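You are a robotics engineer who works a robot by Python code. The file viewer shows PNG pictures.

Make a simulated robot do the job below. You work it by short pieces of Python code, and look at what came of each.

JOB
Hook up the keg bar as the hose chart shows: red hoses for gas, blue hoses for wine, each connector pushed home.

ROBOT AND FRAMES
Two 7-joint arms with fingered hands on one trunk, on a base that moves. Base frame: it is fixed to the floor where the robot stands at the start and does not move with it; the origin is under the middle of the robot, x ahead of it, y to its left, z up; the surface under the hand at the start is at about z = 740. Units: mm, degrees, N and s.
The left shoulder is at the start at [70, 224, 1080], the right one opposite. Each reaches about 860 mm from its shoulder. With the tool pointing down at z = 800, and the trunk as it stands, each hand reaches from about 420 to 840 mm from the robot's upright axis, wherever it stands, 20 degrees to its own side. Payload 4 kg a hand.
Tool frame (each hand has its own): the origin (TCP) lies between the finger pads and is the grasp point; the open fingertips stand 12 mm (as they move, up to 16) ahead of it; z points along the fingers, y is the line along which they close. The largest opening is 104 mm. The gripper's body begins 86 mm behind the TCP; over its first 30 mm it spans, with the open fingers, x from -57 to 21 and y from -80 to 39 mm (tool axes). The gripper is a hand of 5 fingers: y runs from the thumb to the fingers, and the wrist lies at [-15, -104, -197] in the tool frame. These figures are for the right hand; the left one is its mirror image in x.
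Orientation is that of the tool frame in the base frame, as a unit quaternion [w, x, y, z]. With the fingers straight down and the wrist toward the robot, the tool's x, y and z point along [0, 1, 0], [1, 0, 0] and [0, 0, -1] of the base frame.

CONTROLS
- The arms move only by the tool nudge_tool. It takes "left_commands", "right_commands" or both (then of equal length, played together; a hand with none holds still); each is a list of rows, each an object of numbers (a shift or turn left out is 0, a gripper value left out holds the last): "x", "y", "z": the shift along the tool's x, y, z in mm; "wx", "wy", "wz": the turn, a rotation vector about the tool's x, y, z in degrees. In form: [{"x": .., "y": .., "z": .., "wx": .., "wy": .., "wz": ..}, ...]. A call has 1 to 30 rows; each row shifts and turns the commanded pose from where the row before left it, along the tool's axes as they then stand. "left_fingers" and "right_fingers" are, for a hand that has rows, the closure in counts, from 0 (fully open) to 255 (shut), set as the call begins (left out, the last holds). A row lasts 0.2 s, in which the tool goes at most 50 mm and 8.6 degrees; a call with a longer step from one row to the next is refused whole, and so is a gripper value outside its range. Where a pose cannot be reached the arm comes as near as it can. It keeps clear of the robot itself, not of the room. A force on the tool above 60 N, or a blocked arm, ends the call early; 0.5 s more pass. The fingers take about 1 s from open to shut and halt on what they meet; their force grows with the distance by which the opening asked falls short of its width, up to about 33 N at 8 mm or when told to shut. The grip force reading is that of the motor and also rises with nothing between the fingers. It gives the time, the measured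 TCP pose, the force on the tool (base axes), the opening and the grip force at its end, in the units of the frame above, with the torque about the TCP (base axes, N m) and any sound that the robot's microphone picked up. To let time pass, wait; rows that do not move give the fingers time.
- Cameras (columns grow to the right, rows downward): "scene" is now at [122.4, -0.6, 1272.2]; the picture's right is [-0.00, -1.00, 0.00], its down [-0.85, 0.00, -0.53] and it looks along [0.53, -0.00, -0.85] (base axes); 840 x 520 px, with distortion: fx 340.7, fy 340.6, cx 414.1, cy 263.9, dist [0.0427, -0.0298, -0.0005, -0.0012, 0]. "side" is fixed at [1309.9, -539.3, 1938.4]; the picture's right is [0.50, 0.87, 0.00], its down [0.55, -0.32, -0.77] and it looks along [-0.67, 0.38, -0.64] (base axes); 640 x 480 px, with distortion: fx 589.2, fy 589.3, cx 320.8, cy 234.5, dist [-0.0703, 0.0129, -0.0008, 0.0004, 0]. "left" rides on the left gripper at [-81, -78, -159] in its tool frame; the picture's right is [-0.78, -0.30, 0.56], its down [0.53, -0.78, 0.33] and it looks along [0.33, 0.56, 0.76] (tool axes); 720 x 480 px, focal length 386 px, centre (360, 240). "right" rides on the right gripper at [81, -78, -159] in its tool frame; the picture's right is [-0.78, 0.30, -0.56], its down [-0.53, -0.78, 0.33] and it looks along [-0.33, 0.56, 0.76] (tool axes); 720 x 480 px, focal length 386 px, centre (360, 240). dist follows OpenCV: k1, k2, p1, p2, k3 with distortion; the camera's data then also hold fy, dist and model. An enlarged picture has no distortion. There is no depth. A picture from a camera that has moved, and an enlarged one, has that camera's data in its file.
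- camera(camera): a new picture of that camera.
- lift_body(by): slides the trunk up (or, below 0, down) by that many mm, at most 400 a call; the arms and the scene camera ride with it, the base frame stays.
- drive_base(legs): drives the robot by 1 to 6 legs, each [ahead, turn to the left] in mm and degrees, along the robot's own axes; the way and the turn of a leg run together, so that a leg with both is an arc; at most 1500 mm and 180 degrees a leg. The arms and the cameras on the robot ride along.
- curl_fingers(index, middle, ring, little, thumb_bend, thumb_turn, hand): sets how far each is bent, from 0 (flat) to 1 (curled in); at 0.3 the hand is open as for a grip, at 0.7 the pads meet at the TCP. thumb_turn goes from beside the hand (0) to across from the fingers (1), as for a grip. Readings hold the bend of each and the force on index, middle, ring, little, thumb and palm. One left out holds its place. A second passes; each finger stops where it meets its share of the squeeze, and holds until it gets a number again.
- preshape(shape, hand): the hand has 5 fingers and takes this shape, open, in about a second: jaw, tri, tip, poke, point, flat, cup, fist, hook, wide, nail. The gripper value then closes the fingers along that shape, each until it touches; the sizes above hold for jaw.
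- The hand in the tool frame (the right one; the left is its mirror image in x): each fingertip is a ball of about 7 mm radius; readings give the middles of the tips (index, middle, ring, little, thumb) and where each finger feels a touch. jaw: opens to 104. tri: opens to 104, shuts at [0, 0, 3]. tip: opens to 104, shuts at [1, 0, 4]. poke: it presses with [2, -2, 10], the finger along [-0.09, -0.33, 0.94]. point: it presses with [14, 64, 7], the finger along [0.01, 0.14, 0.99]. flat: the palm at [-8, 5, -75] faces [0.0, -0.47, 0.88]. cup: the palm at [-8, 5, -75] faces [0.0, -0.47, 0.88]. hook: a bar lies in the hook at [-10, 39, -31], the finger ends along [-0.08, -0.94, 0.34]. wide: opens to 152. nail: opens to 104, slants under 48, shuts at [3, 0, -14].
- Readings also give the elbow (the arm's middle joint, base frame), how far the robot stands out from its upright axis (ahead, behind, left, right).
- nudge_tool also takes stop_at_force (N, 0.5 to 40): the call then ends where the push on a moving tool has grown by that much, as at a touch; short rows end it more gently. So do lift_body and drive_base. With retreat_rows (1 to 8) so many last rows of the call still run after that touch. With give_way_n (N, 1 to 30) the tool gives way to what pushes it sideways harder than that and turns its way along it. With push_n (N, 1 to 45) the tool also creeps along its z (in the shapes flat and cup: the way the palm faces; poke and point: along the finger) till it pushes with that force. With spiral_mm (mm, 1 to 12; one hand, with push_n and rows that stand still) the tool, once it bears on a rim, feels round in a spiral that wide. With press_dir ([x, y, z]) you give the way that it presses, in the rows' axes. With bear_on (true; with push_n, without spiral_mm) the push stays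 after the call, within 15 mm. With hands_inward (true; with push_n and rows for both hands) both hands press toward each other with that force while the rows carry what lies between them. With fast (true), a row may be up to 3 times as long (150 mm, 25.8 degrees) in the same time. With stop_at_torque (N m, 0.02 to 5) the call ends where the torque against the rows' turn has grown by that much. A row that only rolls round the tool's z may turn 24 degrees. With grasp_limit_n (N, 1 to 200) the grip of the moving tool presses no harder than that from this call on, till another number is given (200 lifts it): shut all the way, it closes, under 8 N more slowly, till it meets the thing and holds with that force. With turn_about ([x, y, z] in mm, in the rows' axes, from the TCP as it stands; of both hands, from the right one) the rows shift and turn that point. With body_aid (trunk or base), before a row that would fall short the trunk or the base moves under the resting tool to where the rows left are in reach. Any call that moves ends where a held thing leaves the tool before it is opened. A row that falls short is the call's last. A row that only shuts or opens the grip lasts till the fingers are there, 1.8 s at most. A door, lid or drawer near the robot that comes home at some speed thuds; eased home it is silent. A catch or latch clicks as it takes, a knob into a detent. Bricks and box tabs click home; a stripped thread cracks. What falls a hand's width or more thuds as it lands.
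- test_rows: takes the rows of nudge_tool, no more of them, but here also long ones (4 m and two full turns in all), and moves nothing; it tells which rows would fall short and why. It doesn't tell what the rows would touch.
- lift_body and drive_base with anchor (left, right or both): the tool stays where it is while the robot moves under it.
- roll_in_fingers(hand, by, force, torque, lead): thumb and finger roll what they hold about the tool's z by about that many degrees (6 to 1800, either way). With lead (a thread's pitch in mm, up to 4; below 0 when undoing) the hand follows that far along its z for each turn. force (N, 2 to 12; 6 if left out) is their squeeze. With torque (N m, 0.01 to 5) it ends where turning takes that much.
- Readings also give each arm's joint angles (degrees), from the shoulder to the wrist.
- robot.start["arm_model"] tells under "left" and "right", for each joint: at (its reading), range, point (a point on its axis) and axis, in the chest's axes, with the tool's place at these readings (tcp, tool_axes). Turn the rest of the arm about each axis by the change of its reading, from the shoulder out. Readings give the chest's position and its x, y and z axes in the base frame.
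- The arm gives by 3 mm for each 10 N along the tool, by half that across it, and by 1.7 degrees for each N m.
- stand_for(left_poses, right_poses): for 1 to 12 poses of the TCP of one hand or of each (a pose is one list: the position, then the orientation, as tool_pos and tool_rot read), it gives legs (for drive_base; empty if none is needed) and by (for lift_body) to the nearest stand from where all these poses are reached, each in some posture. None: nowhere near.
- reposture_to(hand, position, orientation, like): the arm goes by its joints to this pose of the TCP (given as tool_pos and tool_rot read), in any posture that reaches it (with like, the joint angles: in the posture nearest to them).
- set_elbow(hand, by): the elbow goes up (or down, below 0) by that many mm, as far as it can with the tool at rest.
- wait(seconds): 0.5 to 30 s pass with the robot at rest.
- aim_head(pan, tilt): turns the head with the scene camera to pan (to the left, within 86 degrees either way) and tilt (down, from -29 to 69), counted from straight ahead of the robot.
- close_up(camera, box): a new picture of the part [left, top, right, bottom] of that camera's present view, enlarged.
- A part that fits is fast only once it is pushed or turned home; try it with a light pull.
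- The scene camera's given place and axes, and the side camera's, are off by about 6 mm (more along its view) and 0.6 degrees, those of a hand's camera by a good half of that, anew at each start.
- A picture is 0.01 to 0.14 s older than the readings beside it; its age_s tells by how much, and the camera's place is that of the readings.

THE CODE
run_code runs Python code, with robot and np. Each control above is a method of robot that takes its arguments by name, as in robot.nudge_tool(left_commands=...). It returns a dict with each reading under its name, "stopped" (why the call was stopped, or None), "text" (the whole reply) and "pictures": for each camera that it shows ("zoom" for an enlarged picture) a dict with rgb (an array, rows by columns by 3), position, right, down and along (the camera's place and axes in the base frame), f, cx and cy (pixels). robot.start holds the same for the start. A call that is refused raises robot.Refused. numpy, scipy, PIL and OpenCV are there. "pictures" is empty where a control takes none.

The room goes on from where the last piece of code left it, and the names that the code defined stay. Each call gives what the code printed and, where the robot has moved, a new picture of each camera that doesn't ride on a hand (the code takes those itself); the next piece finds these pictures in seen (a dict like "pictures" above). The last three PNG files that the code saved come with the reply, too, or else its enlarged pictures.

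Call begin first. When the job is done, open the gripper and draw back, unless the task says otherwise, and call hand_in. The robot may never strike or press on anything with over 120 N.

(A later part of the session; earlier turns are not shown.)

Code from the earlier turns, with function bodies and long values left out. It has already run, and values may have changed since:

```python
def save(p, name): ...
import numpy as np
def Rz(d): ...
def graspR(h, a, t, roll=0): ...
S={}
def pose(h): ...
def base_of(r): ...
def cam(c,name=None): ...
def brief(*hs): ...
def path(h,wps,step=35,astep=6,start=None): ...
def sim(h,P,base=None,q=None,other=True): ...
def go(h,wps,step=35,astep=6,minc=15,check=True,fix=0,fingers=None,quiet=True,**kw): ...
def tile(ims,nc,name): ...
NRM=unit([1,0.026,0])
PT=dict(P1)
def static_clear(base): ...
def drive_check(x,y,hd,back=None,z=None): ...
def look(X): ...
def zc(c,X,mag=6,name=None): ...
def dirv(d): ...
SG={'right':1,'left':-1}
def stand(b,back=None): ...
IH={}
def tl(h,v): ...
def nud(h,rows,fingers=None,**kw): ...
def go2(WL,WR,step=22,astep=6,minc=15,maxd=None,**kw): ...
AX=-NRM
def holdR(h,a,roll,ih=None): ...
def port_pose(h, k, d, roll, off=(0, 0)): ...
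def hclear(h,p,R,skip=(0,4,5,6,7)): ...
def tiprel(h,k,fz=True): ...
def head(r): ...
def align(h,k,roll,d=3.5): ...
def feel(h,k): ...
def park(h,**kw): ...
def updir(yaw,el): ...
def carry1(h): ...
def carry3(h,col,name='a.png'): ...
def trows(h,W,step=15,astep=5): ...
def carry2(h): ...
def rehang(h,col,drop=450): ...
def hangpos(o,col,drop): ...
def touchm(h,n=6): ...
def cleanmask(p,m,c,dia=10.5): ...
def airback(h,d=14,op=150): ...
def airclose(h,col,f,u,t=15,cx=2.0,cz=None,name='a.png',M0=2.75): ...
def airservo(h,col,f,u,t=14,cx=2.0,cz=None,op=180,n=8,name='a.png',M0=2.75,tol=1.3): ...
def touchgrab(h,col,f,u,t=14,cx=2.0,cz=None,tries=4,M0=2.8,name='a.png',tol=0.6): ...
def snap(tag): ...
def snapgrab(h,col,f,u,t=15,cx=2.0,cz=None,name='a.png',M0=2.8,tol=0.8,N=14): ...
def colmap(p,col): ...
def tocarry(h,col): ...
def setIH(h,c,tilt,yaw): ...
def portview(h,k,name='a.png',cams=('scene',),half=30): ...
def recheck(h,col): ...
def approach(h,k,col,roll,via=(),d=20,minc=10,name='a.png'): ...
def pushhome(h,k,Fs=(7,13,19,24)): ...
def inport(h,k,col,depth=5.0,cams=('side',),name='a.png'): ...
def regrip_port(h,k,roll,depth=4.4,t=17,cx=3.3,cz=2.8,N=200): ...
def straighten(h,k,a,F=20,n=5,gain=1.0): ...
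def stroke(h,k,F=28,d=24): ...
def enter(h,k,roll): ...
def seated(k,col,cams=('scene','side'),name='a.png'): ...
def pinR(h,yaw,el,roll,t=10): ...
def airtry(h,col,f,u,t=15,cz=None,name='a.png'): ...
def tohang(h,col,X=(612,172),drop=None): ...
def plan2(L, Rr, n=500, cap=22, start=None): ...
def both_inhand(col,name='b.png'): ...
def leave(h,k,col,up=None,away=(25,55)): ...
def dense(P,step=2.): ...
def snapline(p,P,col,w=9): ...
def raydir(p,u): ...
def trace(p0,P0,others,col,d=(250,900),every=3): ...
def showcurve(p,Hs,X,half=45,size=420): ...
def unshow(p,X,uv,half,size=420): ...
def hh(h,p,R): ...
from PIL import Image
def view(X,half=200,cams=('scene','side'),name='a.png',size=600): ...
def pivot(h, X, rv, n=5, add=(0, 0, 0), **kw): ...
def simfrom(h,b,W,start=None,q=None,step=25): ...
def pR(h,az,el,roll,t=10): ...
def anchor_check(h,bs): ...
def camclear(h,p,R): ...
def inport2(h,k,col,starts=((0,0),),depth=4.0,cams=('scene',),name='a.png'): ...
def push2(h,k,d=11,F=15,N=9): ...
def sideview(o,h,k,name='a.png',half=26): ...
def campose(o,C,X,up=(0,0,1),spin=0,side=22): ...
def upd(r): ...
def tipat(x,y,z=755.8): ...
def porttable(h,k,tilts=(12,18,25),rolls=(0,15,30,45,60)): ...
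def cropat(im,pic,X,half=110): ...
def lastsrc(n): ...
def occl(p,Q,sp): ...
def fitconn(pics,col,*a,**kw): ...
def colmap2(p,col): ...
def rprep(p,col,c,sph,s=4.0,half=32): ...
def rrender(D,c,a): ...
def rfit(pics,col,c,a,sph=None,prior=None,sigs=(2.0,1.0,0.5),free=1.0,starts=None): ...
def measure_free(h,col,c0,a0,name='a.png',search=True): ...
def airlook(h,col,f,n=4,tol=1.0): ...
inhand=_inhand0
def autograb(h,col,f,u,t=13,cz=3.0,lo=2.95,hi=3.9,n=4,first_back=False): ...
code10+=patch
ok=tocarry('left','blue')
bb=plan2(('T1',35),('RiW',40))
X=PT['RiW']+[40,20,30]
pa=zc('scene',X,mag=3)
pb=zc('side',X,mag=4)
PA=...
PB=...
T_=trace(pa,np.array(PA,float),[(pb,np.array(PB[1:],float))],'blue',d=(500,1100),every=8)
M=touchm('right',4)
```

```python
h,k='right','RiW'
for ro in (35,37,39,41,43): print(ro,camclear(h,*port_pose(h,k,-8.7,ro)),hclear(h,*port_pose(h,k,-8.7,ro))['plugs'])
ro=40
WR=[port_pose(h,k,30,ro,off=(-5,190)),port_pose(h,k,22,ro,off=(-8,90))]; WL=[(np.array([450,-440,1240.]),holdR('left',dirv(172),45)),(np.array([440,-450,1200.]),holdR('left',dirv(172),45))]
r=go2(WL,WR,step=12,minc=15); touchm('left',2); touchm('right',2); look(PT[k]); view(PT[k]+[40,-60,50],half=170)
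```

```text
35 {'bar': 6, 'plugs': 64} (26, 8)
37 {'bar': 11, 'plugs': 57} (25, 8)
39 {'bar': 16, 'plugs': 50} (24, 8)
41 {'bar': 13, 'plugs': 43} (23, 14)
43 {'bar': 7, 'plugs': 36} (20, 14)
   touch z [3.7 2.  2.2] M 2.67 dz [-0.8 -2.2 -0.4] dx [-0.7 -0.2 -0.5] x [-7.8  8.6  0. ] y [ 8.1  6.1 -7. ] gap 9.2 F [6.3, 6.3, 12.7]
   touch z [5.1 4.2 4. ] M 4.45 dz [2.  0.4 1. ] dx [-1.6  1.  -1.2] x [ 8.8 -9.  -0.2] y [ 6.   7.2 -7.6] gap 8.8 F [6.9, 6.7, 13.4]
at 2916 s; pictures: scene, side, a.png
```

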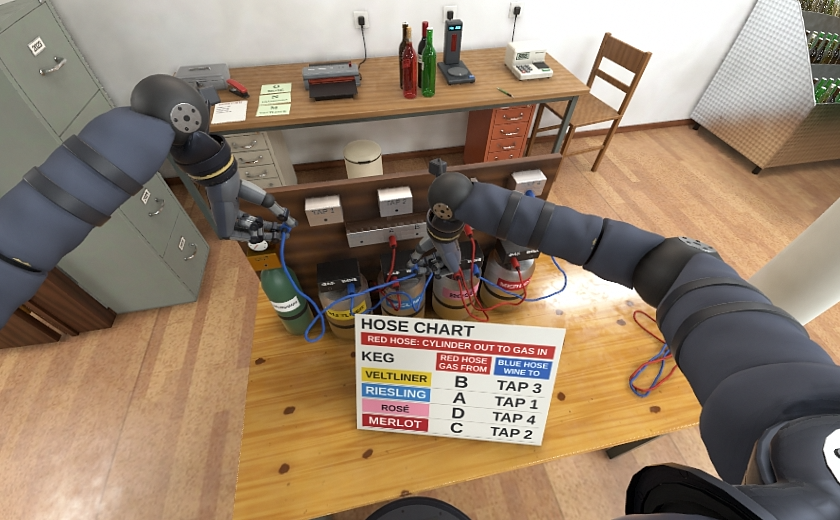

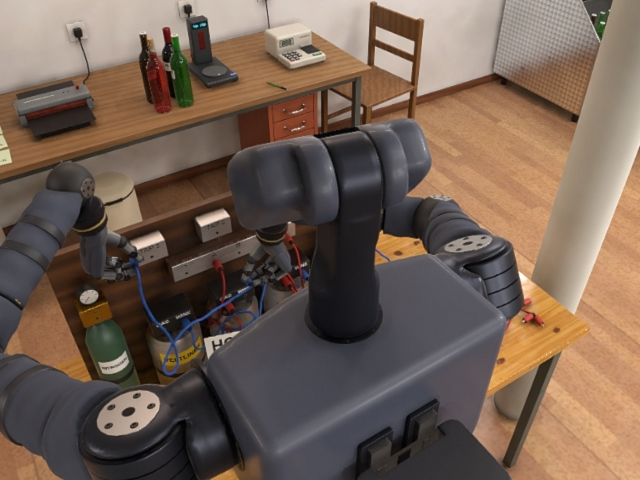

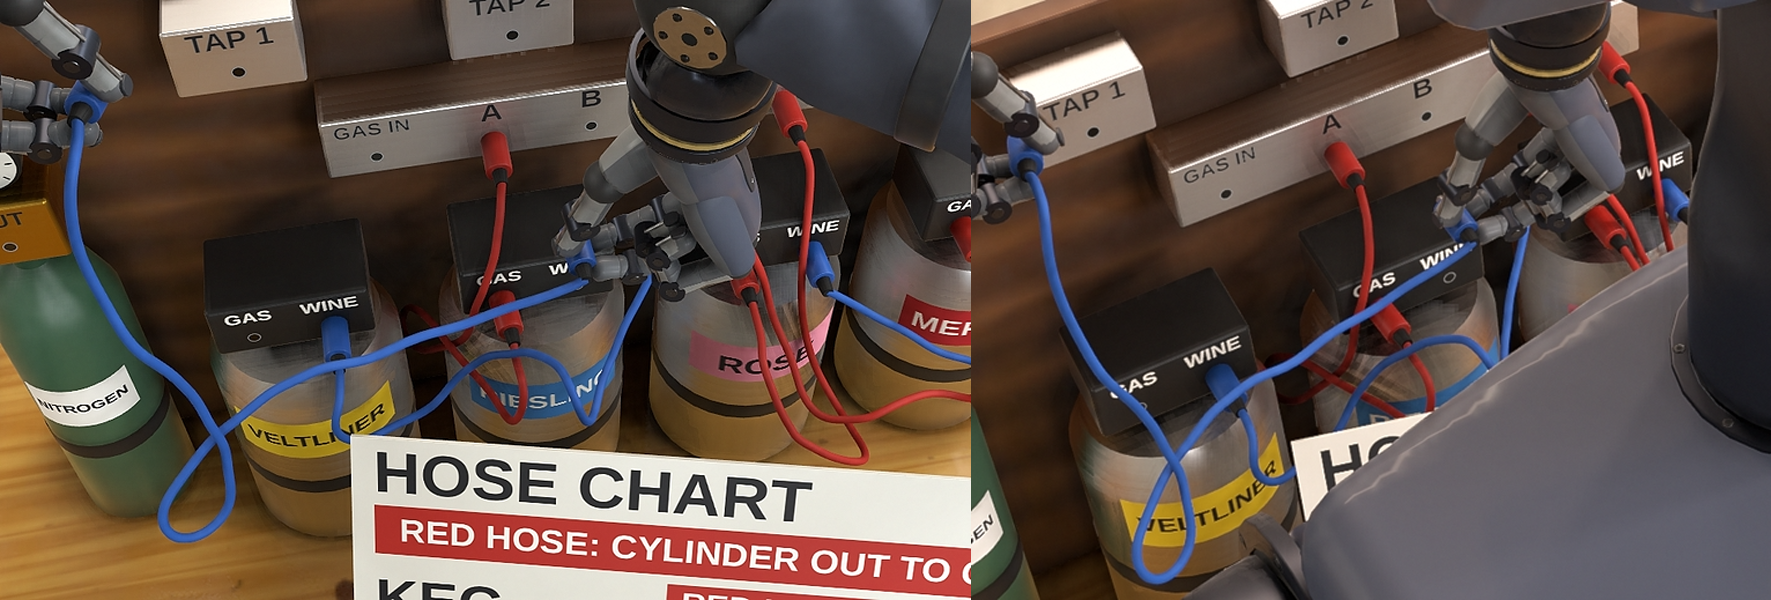

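```python
r=go(h,[port_pose(h,k,16,ro,off=(-6,35)),port_pose(h,k,14,ro)],step=6,minc=5,stop_at_force=3); brief(h); M=touchm(h,3)
f=recheck(h,'blue'); print(tiprel(h,k)); portview(h,k,name='b.png',cams=('scene','side')); view(PT[k]+[30,10,10],half=90)
```

```text
t 2920.0 stopped None base [1015.8 -319.1 -177.6 1400.6]
  right [434.0, -219.5, 963.1] [-0.072, 0.001, 0.936, -0.344] F [-0.4, -0.1, -0.9] gap 8.8 grip 16.1 q [53.0, 32.0, -73.0, 81.0, 56.0, -74.0, 143.0]
   touch z [4.7 3.7 3.7] M 4.03 dz [ 1.6 -0.2  1.3] dx [-1.3  1.2 -0.1] x [ 9.1 -8.8  0.2] y [ 6.1  7.  -7.1] gap 8.8 F [6.8, 7.3, 14.0]
right c [ 2.81 -0.43  7.83] tilt 9.3 yaw 1.8 tip [24.47  0.24 11.37] [25] (0.19, 0.059, 0.52, [])
  kept the old in-hand pose 0.3
(array([15.15,  0.33,  0.95]), array([ 0.11, -0.08]))
at 2921 s; pictures: scene, side, b.png, a.png
```

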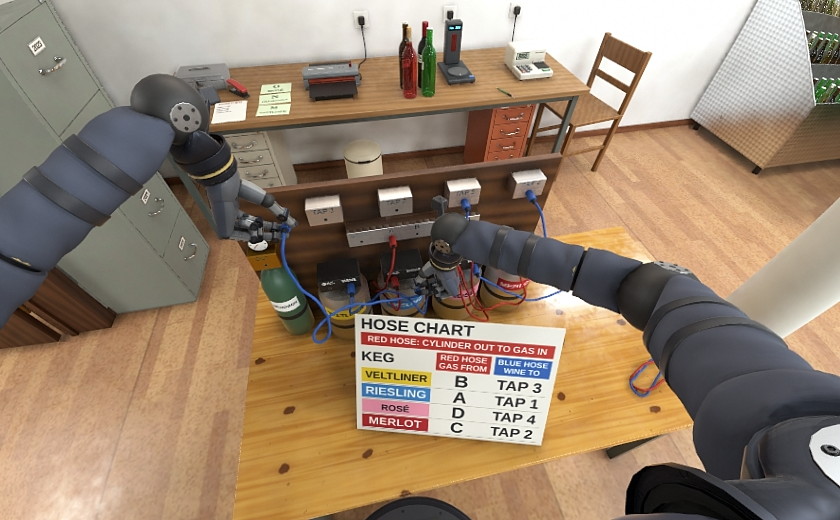

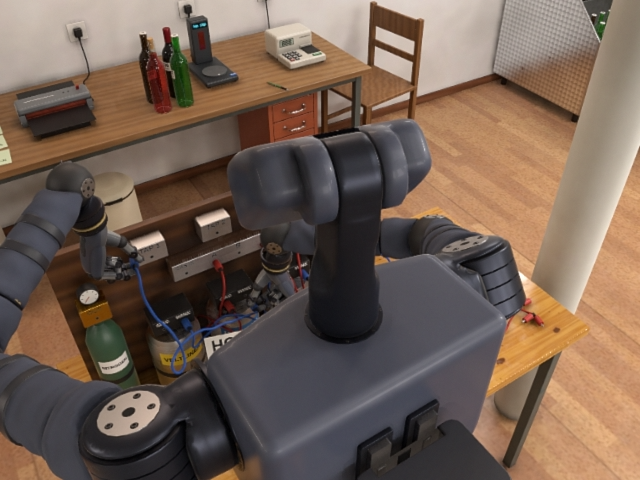

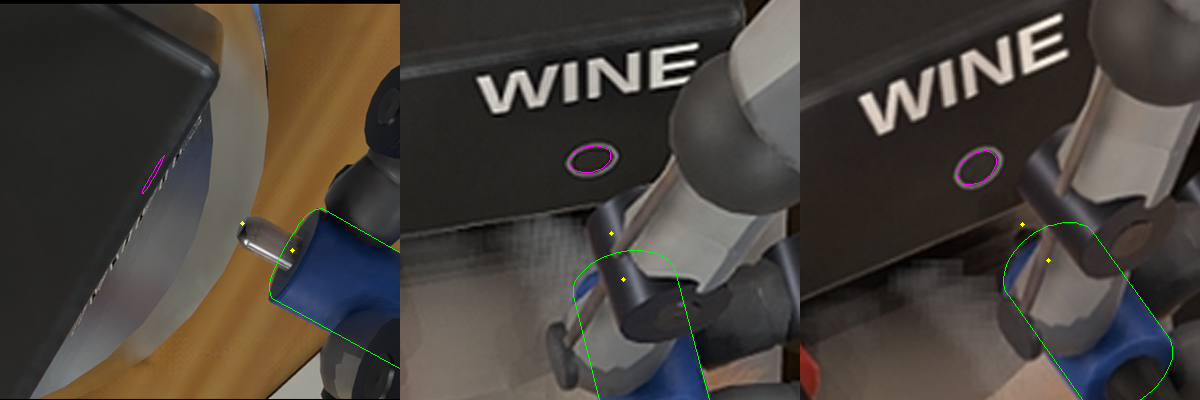

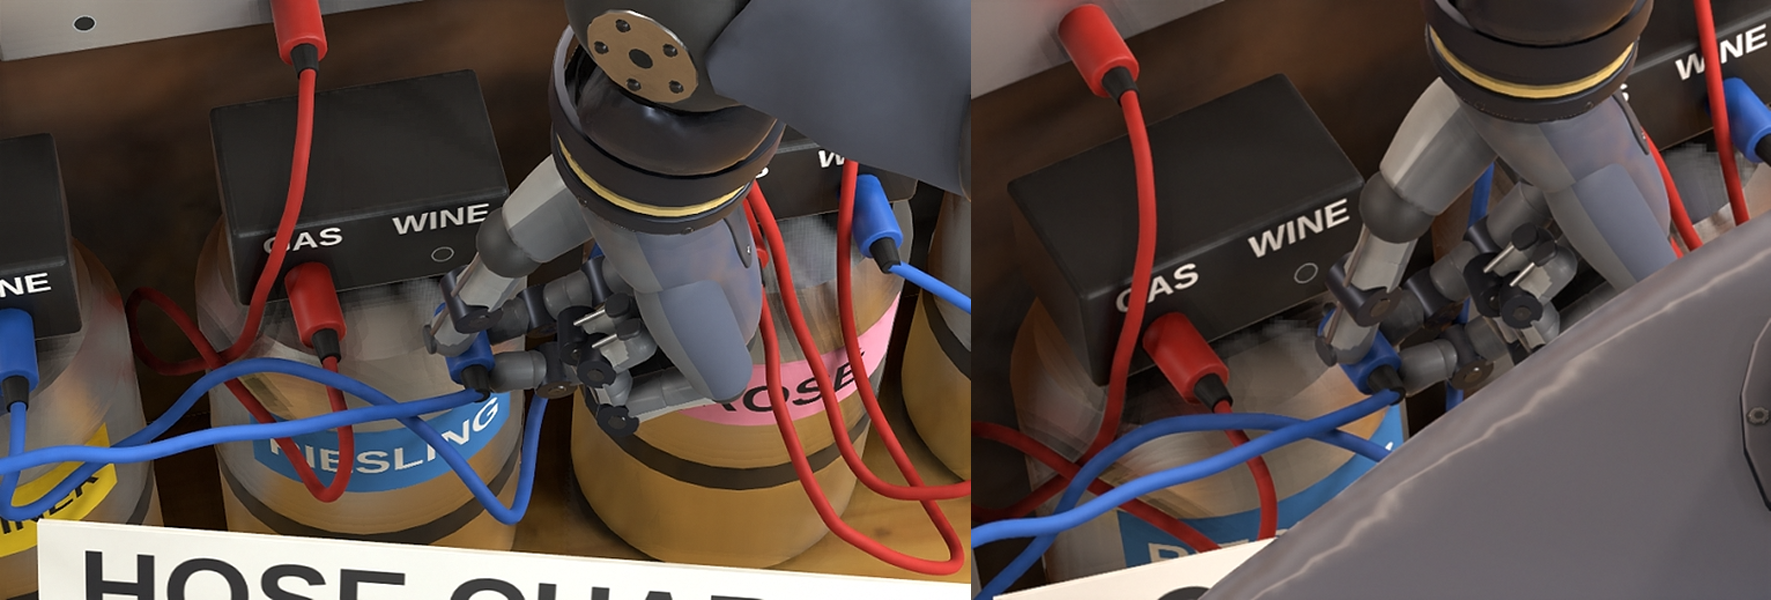

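```python
patch='''
def enter(h,k,roll,N=20,cams=('scene',)):
    if not align(h,k,roll): print('ALIGN STOPPED'); return False
    ims=portview(h,k,name=None,cams=cams); nud(h,[{}]*2,255,grasp_limit_n=N); e=feel(h,k)
    r=nud(h,[{}]*5,push_n=7 if N>=18 else 5,press_dir=tl(h,AX)); e,a=tiprel(h,k); print(7,head(r),S[h+'_force'],e); touchm(h,1)
    ims+=portview(h,k,name=None,cams=cams); tile(ims,4,'a.png'); return e[0]<-2.8
'''
exec(patch); code10+=patch
ok=enter(h,k,ro,N=16); print(ok); touchm('left',1)
```

```text
aligned [ 3.25  0.88 -2.12]
aligned [ 4.57 -0.03 -1.68]
feel [-0.53  0.19 -0.05] [ 0.09 -0.12] [0.9, 0.5, -0.3] True
7 [] [0.1, 0.7, -0.4] [-9.5   0.61 -0.75]
   no touch
True
   touch z [4.4 2.2 1.8] M 2.80 dz [ 1.3 -2.1 -1. ] dx [ 0.7 -0.9 -0.2] x [-7.1  7.9 -0.2] y [ 8.2  5.7 -7.1] gap 9.6 F [6.8, 6.8, 13.1]
at 2929 s; pictures: scene, side, a.png
```

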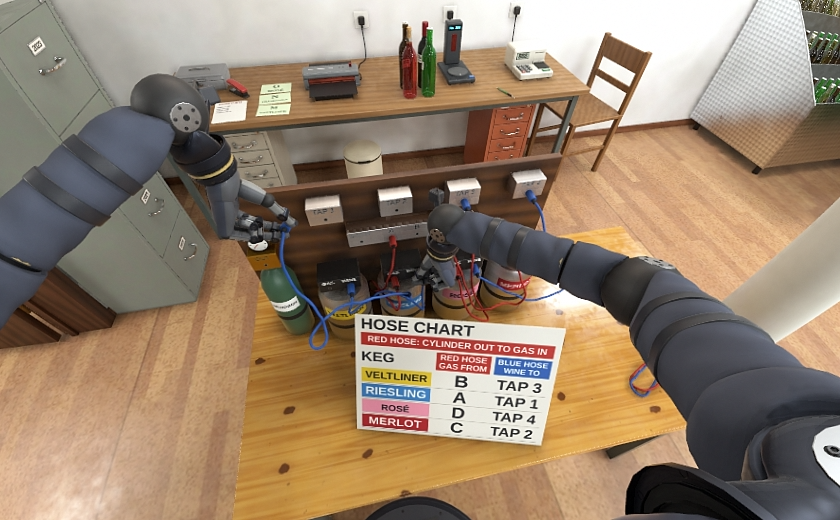

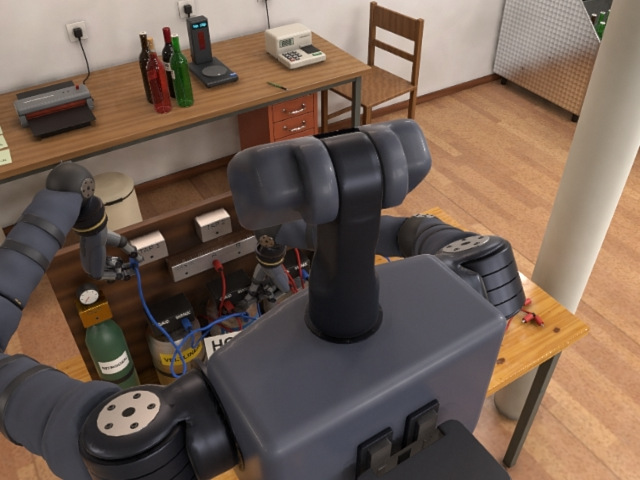

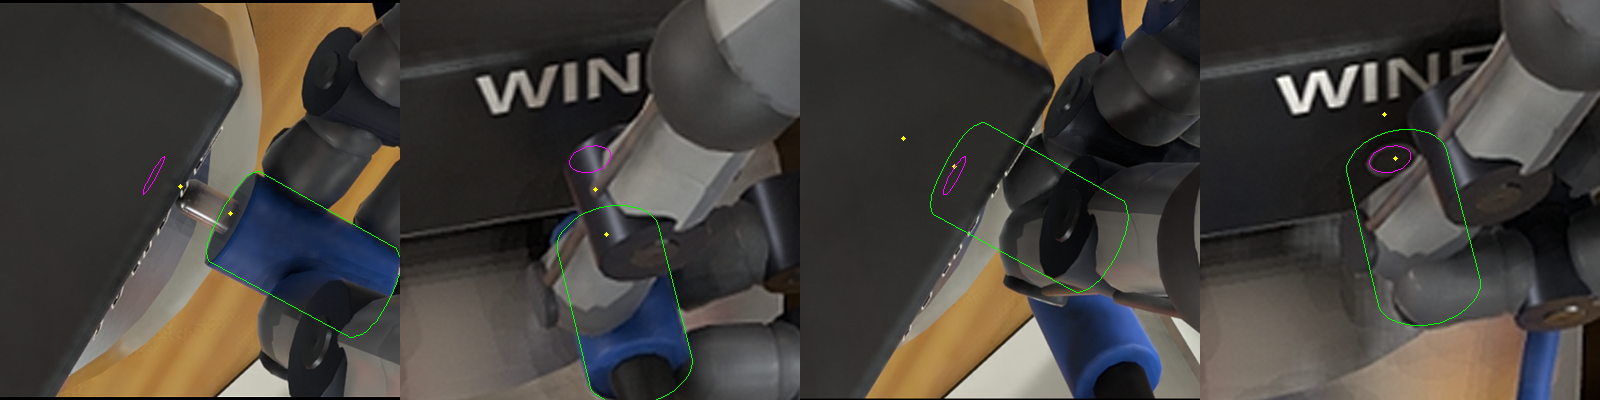

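```python
p,R=pose(h); r=go(h,[(p+NRM*22+[0,0,5],R),(p+NRM*28+[0,0,90],R),(p+NRM*50+[0,30,230],R)],step=10,check=False,stop_at_force=4); print(r['stopped']); IH.pop(h,None)
go(h,[park(h,dz=-100)],minc=15); view([440,-320,990],half=170); touchm('left',2)
```

```text
None
   touch z [3.6 2.4 2.4] M 2.82 dz [ 0.4 -0.9 -0.3] dx [ 0.  -1.4 -1.1] x [-8.4  6.6 -1.1] y [ 7.6  5.8 -7. ] gap 9.1 F [6.1, 7.6, 13.2]
at 2947 s; pictures: scene, side, a.png
```

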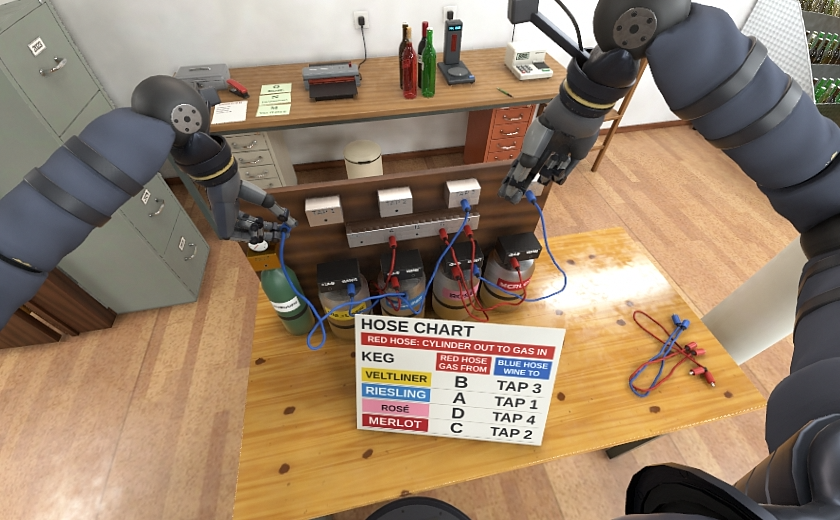

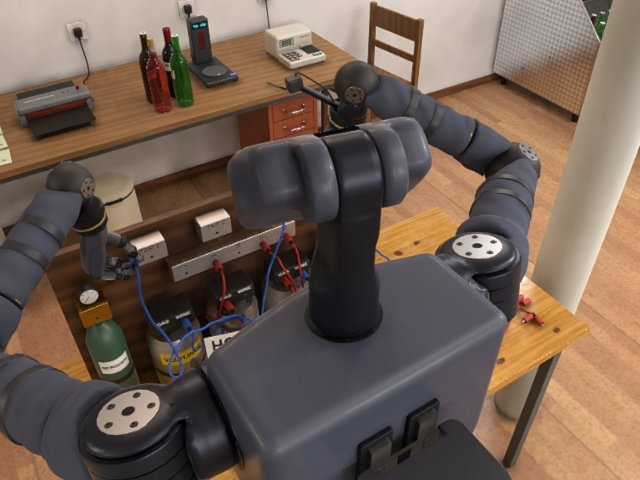

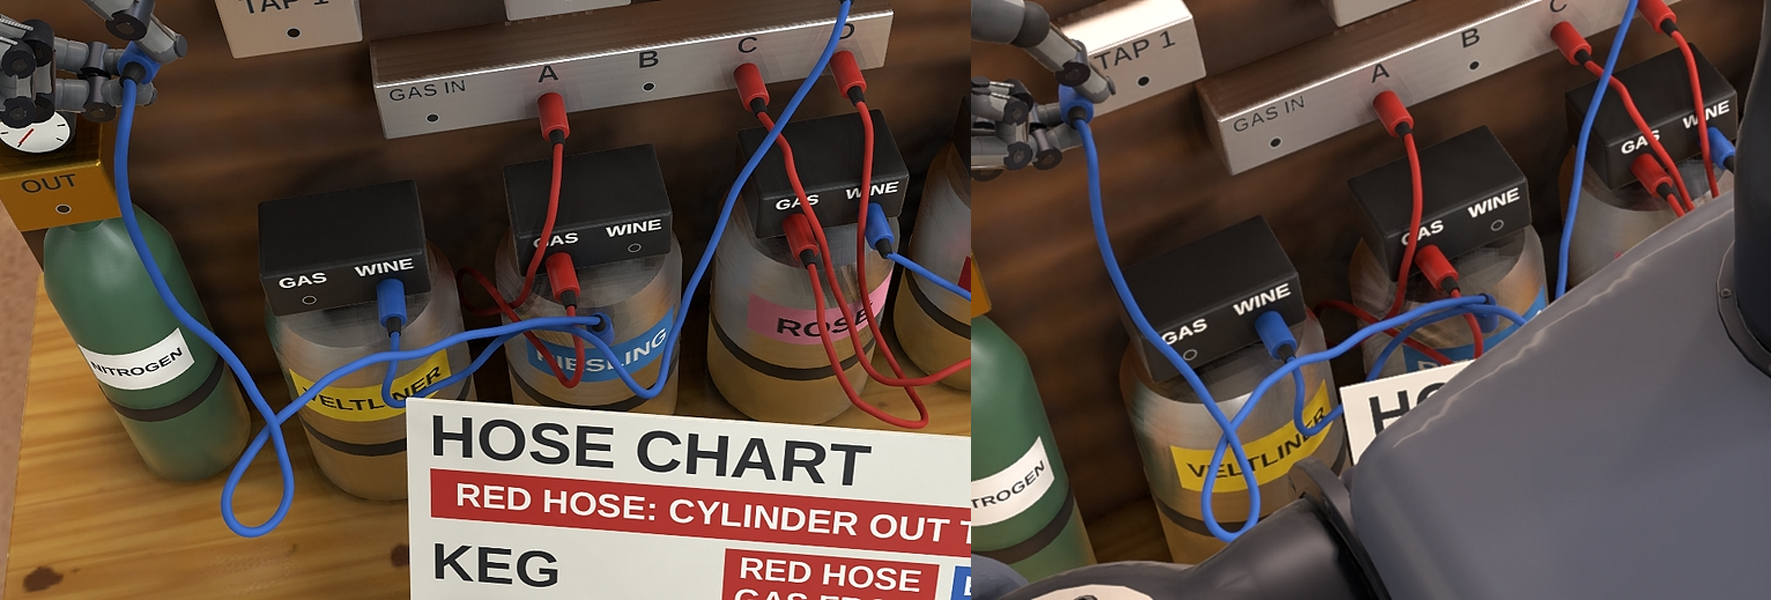

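```python
o='left'; upd(robot.lift_body(by=float(1435-S['chest position'][2]))); hd=base_of(S)[2]%360
W=[(np.array([450,-370,1360.]),graspR(o,updir(hd+SG[o]*40,20),15,SG[o]*30)),(np.array([465,-280,1480.]),graspR(o,updir(hd+SG[o]*70,38),15,SG[o]*15)),(np.array([470,-240,1560.]),graspR(o,updir(hd+SG[o]*85,42),15,SG[o]*10))]
go('right',[park('right',dz=-140,lat=330)],minc=15)
print(sim(o,path(o,W,15,5)))
r=go(o,W,step=12,astep=4,minc=25,stop_at_force=2.5); brief(o); touchm(o,2); view([450,-260,1030],half=170)
```

```text
{'err': 0.0, 'jm': 19, 'q': array([ 99.,  20., -58.,  91.,  78., -68.,  97.]), 'bar': (119, 4), 'chart': (241, 5), 'pillar': (891, 4), 'plugs': (266, 4), 'table': (484, 5), 'other': (179, 0)}
t 2969.6 stopped None base [1017.7 -319.1 -177.6 1437.8]
  left [469.7, -240.2, 1560.2] [-0.379, 0.643, -0.593, -0.302] F [-1.2, -0.5, -0.7] gap 9.1 grip 13.8 q [93.0, 17.0, -52.0, 92.0, 73.0, -73.0, 96.0]
   touch z [3.7 2.2 2.2] M 2.70 dz [ 0.4 -1.8  0.3] dx [ 0.5 -1.2  0.8] x [-8.   7.8 -0.1] y [ 8.8  5.8 -6.6] gap 9.8 F [6.2, 7.7, 13.3]
at 2972 s; pictures: scene, side, a.png
```

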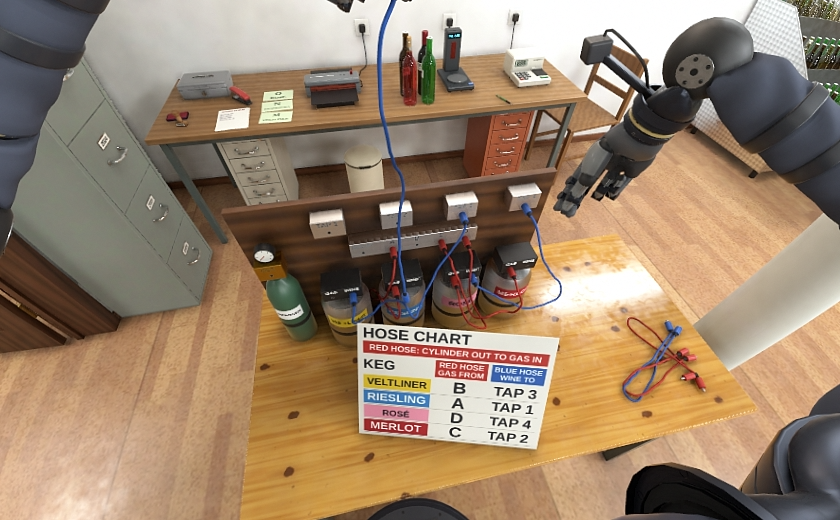

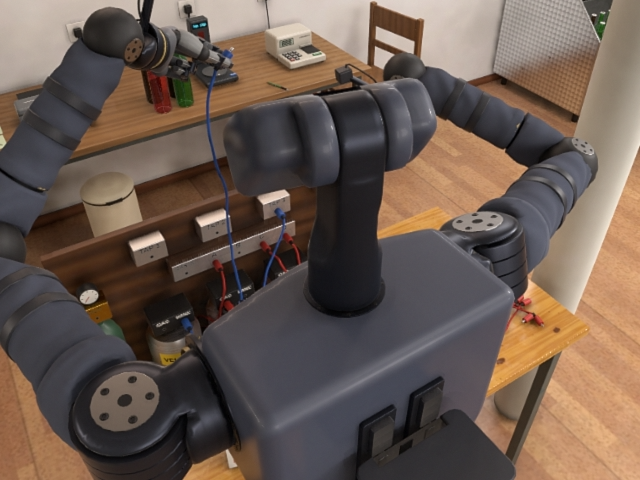

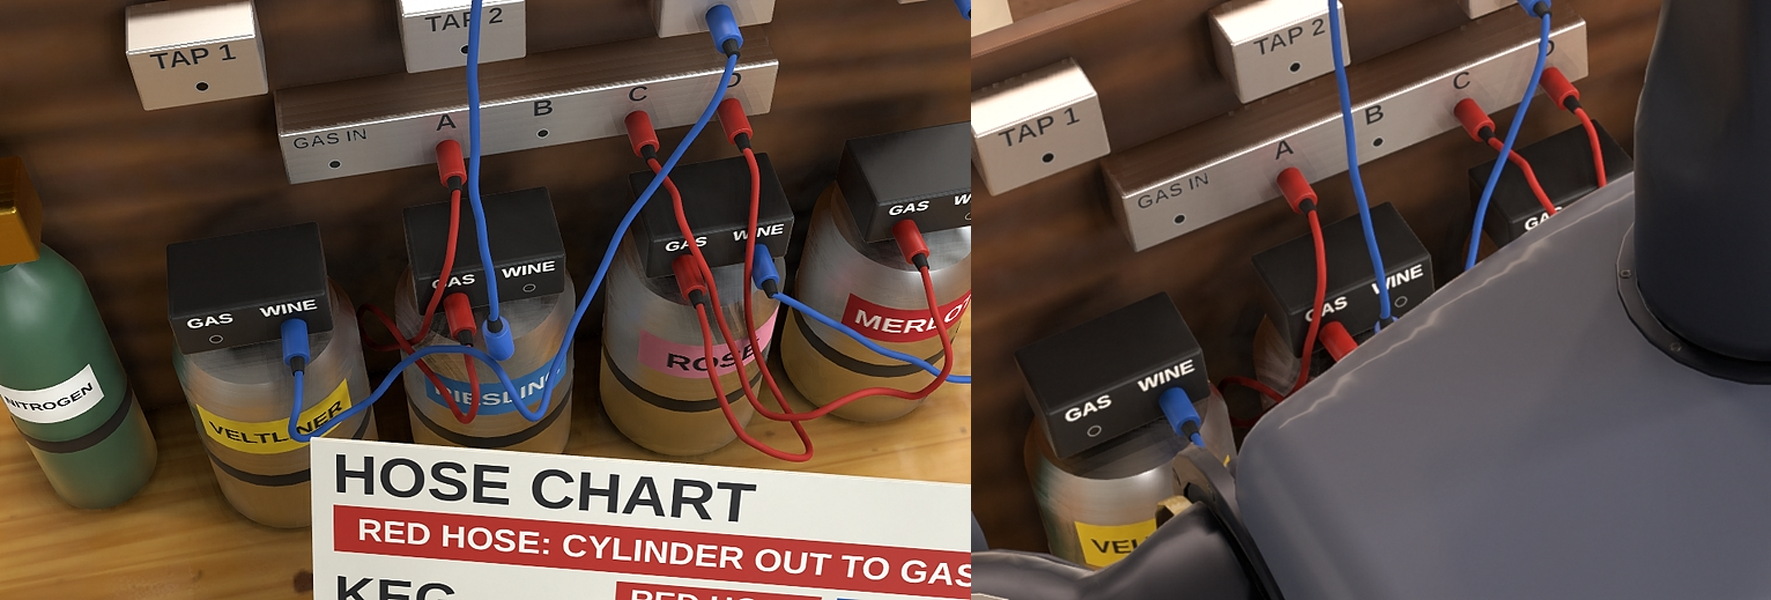

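```python
upd() if False else None
import inspect
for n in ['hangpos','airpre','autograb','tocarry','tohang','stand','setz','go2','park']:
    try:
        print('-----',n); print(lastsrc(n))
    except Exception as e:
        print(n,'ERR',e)
```

```text
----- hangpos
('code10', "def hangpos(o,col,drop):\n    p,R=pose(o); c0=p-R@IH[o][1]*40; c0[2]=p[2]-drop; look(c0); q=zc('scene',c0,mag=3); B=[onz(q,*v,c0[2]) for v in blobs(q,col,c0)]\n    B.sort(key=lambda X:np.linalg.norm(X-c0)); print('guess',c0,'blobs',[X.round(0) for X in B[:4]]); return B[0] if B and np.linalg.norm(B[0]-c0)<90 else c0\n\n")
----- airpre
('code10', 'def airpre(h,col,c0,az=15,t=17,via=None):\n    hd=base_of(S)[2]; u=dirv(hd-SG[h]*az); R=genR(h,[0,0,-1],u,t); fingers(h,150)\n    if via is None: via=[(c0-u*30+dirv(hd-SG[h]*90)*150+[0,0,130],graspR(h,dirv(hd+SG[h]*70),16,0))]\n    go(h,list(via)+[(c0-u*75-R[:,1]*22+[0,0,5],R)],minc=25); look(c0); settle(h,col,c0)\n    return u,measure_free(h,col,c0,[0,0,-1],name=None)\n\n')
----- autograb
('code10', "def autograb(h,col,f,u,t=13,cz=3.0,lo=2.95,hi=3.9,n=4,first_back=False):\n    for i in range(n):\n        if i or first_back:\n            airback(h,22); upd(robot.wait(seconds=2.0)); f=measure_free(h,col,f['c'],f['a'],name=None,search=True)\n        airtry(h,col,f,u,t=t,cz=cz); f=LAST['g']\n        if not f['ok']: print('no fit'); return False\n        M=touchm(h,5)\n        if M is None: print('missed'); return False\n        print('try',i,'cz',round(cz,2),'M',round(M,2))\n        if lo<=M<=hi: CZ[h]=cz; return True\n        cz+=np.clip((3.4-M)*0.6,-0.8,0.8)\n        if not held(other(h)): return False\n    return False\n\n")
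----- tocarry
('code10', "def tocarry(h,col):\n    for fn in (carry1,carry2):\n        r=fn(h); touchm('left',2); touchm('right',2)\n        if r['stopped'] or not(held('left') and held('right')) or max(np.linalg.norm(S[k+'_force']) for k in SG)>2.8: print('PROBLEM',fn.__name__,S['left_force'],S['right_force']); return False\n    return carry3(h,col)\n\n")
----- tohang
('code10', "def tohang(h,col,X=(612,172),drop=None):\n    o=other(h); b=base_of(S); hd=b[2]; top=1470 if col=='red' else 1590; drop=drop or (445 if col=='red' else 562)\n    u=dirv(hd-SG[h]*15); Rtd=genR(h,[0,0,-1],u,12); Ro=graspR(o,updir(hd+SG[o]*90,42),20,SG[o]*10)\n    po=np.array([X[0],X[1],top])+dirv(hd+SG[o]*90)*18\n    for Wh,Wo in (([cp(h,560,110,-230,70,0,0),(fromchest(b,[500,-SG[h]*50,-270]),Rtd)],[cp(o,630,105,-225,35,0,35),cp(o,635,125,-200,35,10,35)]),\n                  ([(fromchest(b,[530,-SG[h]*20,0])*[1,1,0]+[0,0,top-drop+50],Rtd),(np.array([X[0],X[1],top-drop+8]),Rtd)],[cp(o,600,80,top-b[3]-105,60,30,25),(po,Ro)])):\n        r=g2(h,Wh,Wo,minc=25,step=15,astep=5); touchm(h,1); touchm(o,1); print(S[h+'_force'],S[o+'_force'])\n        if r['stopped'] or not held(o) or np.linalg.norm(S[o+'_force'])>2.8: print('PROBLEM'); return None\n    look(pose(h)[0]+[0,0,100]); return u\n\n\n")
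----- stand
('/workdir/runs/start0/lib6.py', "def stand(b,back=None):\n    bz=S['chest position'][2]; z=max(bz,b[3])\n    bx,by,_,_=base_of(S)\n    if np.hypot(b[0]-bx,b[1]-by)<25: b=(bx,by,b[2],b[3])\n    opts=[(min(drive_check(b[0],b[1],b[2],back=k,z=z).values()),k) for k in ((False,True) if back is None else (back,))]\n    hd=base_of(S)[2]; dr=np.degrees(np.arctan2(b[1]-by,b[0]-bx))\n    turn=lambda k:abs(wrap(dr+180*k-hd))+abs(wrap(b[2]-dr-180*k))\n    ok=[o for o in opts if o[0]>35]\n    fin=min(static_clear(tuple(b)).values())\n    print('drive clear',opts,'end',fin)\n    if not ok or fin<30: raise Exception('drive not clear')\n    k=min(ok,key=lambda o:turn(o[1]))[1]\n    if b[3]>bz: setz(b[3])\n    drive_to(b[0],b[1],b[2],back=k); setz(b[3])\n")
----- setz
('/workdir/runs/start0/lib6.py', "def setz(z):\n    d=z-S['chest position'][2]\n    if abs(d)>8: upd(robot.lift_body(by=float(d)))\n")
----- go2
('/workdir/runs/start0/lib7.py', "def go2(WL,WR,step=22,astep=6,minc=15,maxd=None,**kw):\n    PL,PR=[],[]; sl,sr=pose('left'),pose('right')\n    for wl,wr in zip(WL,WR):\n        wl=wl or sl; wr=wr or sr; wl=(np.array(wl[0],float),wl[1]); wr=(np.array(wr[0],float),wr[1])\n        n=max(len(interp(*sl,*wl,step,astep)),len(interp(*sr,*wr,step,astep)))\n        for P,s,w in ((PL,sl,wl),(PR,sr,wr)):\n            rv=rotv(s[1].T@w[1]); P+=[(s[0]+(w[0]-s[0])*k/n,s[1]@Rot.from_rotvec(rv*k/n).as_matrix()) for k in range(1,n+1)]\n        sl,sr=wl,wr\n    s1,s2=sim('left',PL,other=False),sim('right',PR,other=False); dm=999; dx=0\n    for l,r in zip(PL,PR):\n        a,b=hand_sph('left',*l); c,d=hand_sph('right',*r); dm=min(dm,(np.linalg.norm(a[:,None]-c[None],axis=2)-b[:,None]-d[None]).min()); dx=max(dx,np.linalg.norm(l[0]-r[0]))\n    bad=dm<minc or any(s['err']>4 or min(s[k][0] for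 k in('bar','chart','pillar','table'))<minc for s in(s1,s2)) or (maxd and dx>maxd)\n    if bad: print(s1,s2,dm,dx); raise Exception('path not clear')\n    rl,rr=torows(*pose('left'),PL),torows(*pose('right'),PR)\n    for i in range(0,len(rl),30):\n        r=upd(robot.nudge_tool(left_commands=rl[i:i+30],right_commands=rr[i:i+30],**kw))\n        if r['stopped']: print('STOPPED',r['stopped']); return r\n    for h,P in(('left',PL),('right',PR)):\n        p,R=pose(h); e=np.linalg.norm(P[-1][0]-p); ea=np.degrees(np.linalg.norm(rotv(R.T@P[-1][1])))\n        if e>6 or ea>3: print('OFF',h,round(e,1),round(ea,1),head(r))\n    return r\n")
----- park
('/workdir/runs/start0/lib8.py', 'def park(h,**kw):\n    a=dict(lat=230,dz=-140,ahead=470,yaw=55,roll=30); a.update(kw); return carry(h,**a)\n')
at 2972 s; pictures: none, as the robot has not moved
```

```python
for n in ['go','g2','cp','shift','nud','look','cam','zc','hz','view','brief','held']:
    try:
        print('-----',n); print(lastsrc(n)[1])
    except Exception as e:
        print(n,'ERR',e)
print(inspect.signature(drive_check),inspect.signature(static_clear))
print(base_of(S)); brief('left'); brief('right')
a=cam('scene'); b=cam('side')
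Image.fromarray(a['rgb']).save('a.png'); Image.fromarray(b['rgb']).save('b.png')
```

```text
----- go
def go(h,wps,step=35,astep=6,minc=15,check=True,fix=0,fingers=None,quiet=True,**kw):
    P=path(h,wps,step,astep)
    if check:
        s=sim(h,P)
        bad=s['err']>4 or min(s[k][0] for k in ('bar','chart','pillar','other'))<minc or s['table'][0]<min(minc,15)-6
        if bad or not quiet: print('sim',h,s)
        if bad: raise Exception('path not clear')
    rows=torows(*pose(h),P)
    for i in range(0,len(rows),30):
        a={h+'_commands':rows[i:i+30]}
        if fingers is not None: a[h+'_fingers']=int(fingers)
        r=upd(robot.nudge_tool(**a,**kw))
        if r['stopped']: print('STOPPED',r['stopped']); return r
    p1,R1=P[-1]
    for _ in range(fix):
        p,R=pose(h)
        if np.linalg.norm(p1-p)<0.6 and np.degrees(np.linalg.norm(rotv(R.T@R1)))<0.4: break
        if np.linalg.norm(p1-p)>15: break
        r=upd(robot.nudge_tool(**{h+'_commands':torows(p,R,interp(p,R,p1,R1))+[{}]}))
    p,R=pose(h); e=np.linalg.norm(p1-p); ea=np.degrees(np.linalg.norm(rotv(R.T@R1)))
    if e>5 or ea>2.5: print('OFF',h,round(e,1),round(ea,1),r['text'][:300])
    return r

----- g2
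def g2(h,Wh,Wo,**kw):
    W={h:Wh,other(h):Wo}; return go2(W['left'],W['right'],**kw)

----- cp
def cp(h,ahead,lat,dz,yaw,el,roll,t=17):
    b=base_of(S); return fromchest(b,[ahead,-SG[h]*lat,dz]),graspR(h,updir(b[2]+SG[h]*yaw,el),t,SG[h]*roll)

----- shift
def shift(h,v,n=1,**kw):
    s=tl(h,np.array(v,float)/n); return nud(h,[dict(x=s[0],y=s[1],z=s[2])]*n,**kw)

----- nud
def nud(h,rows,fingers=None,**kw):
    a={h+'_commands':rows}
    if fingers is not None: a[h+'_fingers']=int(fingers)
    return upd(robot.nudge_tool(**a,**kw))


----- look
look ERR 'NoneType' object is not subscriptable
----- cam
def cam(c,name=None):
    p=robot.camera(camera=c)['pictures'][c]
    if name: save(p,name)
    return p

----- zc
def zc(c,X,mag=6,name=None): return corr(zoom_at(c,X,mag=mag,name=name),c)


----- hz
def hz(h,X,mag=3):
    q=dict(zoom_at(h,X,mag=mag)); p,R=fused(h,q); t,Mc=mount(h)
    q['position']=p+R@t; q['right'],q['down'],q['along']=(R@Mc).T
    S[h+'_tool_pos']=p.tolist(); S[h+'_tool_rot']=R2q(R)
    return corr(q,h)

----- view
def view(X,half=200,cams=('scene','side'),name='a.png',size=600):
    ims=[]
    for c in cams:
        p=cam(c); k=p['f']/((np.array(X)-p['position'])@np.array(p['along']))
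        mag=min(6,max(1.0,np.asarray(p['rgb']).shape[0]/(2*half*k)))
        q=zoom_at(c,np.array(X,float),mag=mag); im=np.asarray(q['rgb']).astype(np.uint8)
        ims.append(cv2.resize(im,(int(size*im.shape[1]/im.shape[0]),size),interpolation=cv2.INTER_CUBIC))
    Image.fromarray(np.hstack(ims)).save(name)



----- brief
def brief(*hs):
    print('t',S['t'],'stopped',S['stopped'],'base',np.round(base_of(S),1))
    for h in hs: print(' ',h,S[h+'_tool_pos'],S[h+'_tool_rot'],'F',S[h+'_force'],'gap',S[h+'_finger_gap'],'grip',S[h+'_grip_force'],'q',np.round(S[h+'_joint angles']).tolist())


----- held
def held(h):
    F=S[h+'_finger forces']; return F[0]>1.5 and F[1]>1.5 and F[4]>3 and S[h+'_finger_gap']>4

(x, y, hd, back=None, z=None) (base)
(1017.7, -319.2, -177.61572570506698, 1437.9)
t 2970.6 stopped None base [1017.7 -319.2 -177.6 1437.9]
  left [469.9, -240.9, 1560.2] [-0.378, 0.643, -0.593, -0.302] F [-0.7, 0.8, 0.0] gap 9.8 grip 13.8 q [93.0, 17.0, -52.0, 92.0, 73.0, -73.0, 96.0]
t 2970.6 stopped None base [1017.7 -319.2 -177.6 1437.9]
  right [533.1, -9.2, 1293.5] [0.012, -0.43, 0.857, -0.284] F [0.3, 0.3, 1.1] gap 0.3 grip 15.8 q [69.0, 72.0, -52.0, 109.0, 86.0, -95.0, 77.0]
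at 2974 s; pictures: a.png, b.png
```

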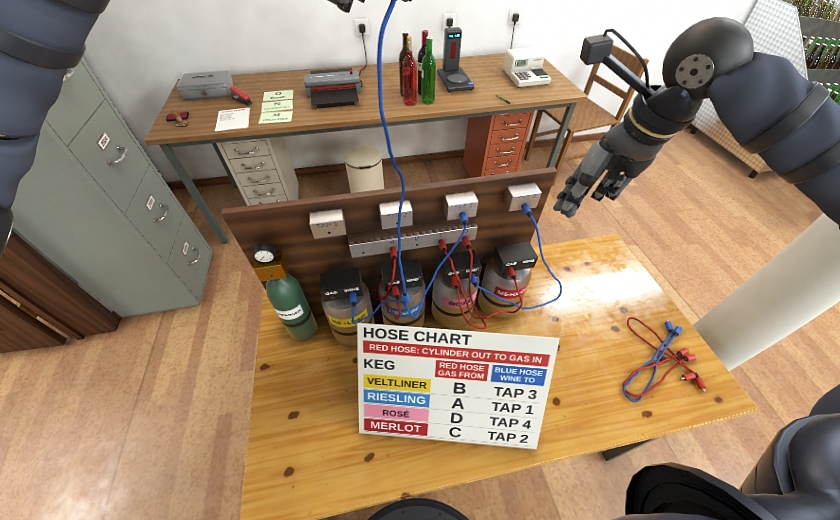

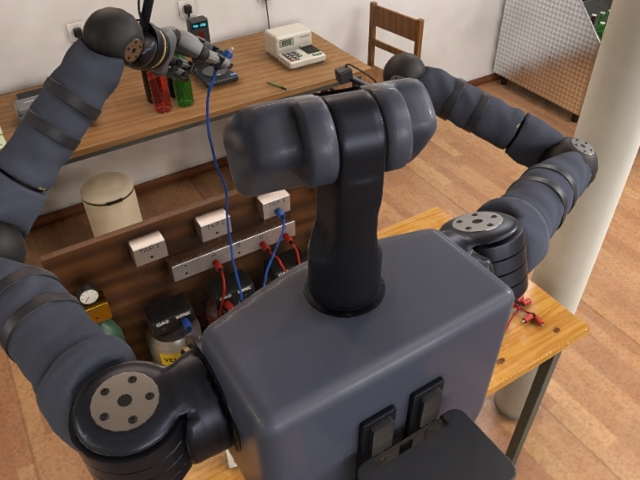

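```python
p,R=pose('left')
r=go('left',[(p+[10,0,80],R)],step=8,stop_at_force=2.5); brief('left'); touchm('left',2)
view([470,-245,1060],half=200)
```

```text
t 2979.4 stopped None base [1017.8 -319.1 -177.6 1437.9]
  left [479.6, -240.9, 1640.2] [-0.378, 0.644, -0.593, -0.302] F [-0.3, 0.8, 0.5] gap 9.5 grip 14.0 q [103.0, 13.0, -48.0, 82.0, 78.0, -79.0, 93.0]
   touch z [4.4 1.5 2.2] M 2.70 dz [ 1.7 -2.5  0.4] dx [ 0.3 -1.2  0. ] x [-8.8  7.8 -0.8] y [ 7.6  6.2 -7.6] gap 9.5 F [6.9, 6.1, 12.7]
at 2981 s; pictures: scene, side, a.png
```

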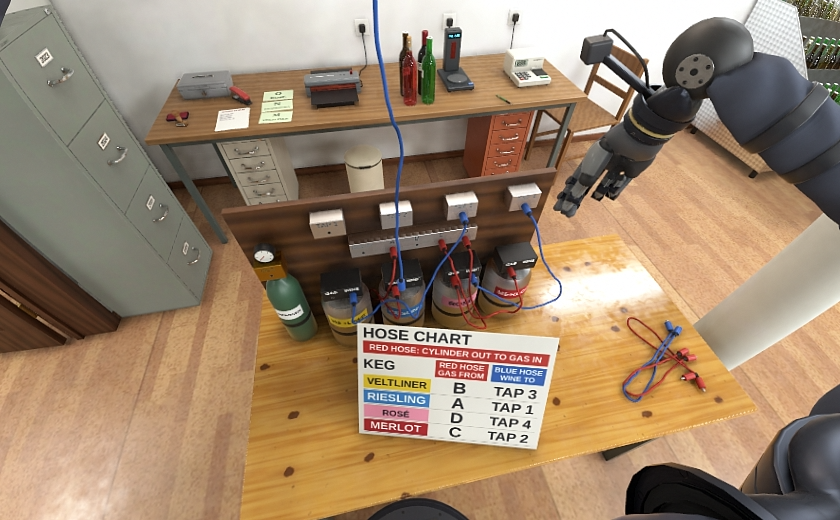

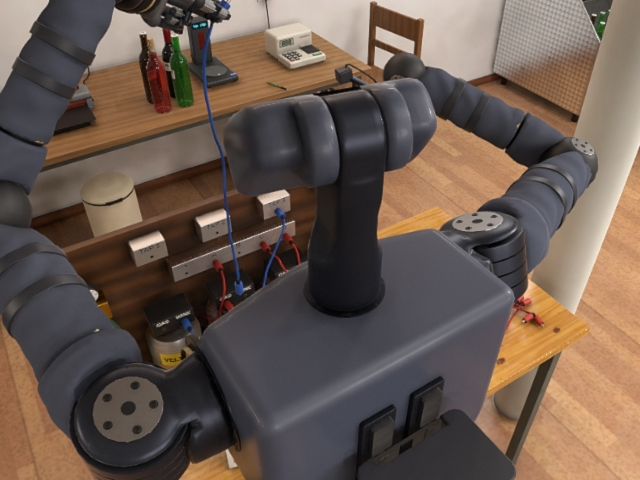

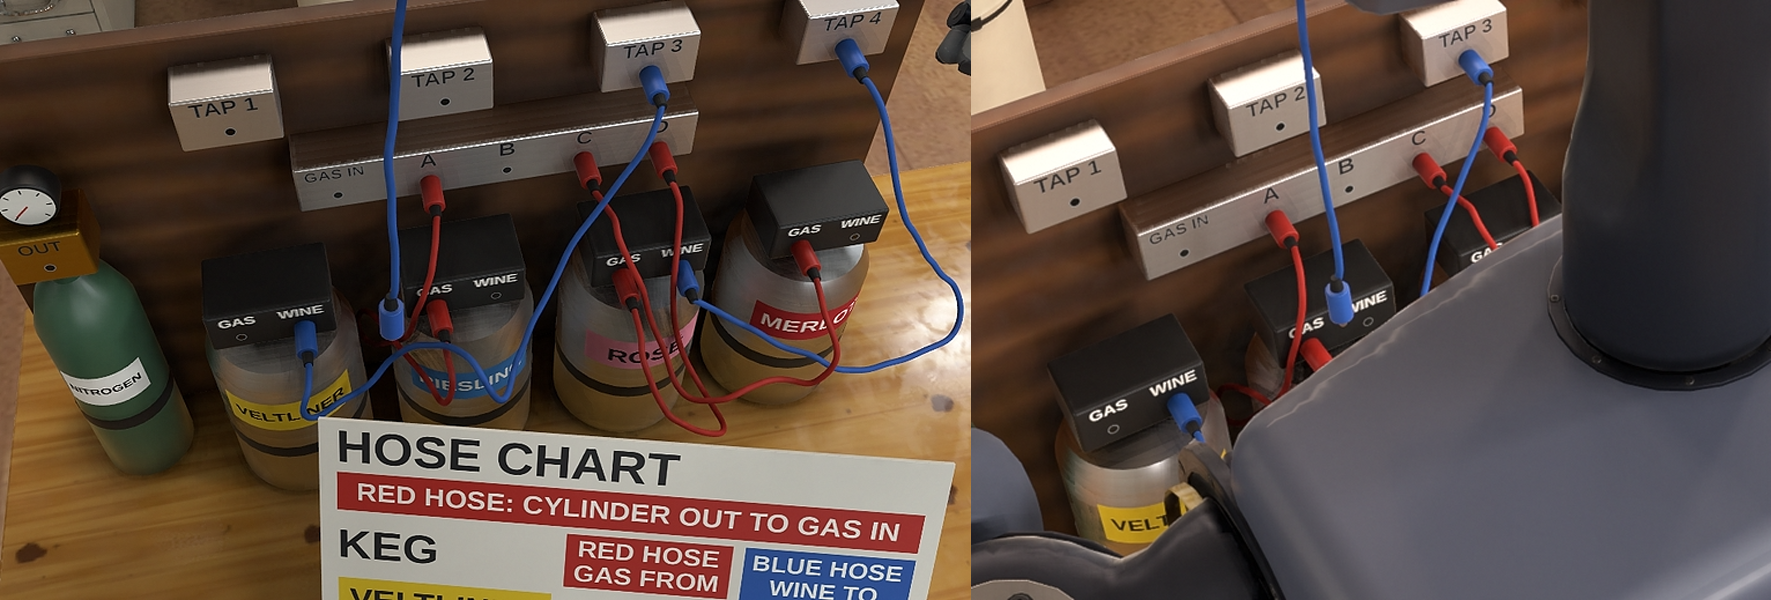

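```python
p,R=pose('left')
r=go('left',[(p+[25,0,35],R)],step=8,stop_at_force=2.5); brief('left')
for k in (False,True): print(k,drive_check(1125,150,166,back=k))
print(static_clear((1125,150,166,1435)))
```

```text
t 2985.7 stopped None base [1015.9 -320.  -177.6 1437.1]
  left [506.9, -240.4, 1673.7] [-0.378, 0.643, -0.593, -0.303] F [0.0, 0.4, -0.8] gap 8.3 grip 13.5 q [108.0, 12.0, -47.0, 81.0, 80.0, -82.0, 96.0]
False {'bar': 214, 'chart': 271, 'pillar': 123, 'plugs': 217, 'table': 532}
True {'bar': 151, 'chart': 266, 'pillar': 114, 'plugs': 180, 'table': 532}
{'bar': 481, 'chart': 483, 'pillar': 123, 'plugs': 485, 'table': 530}
at 2986 s; pictures: scene, side
```

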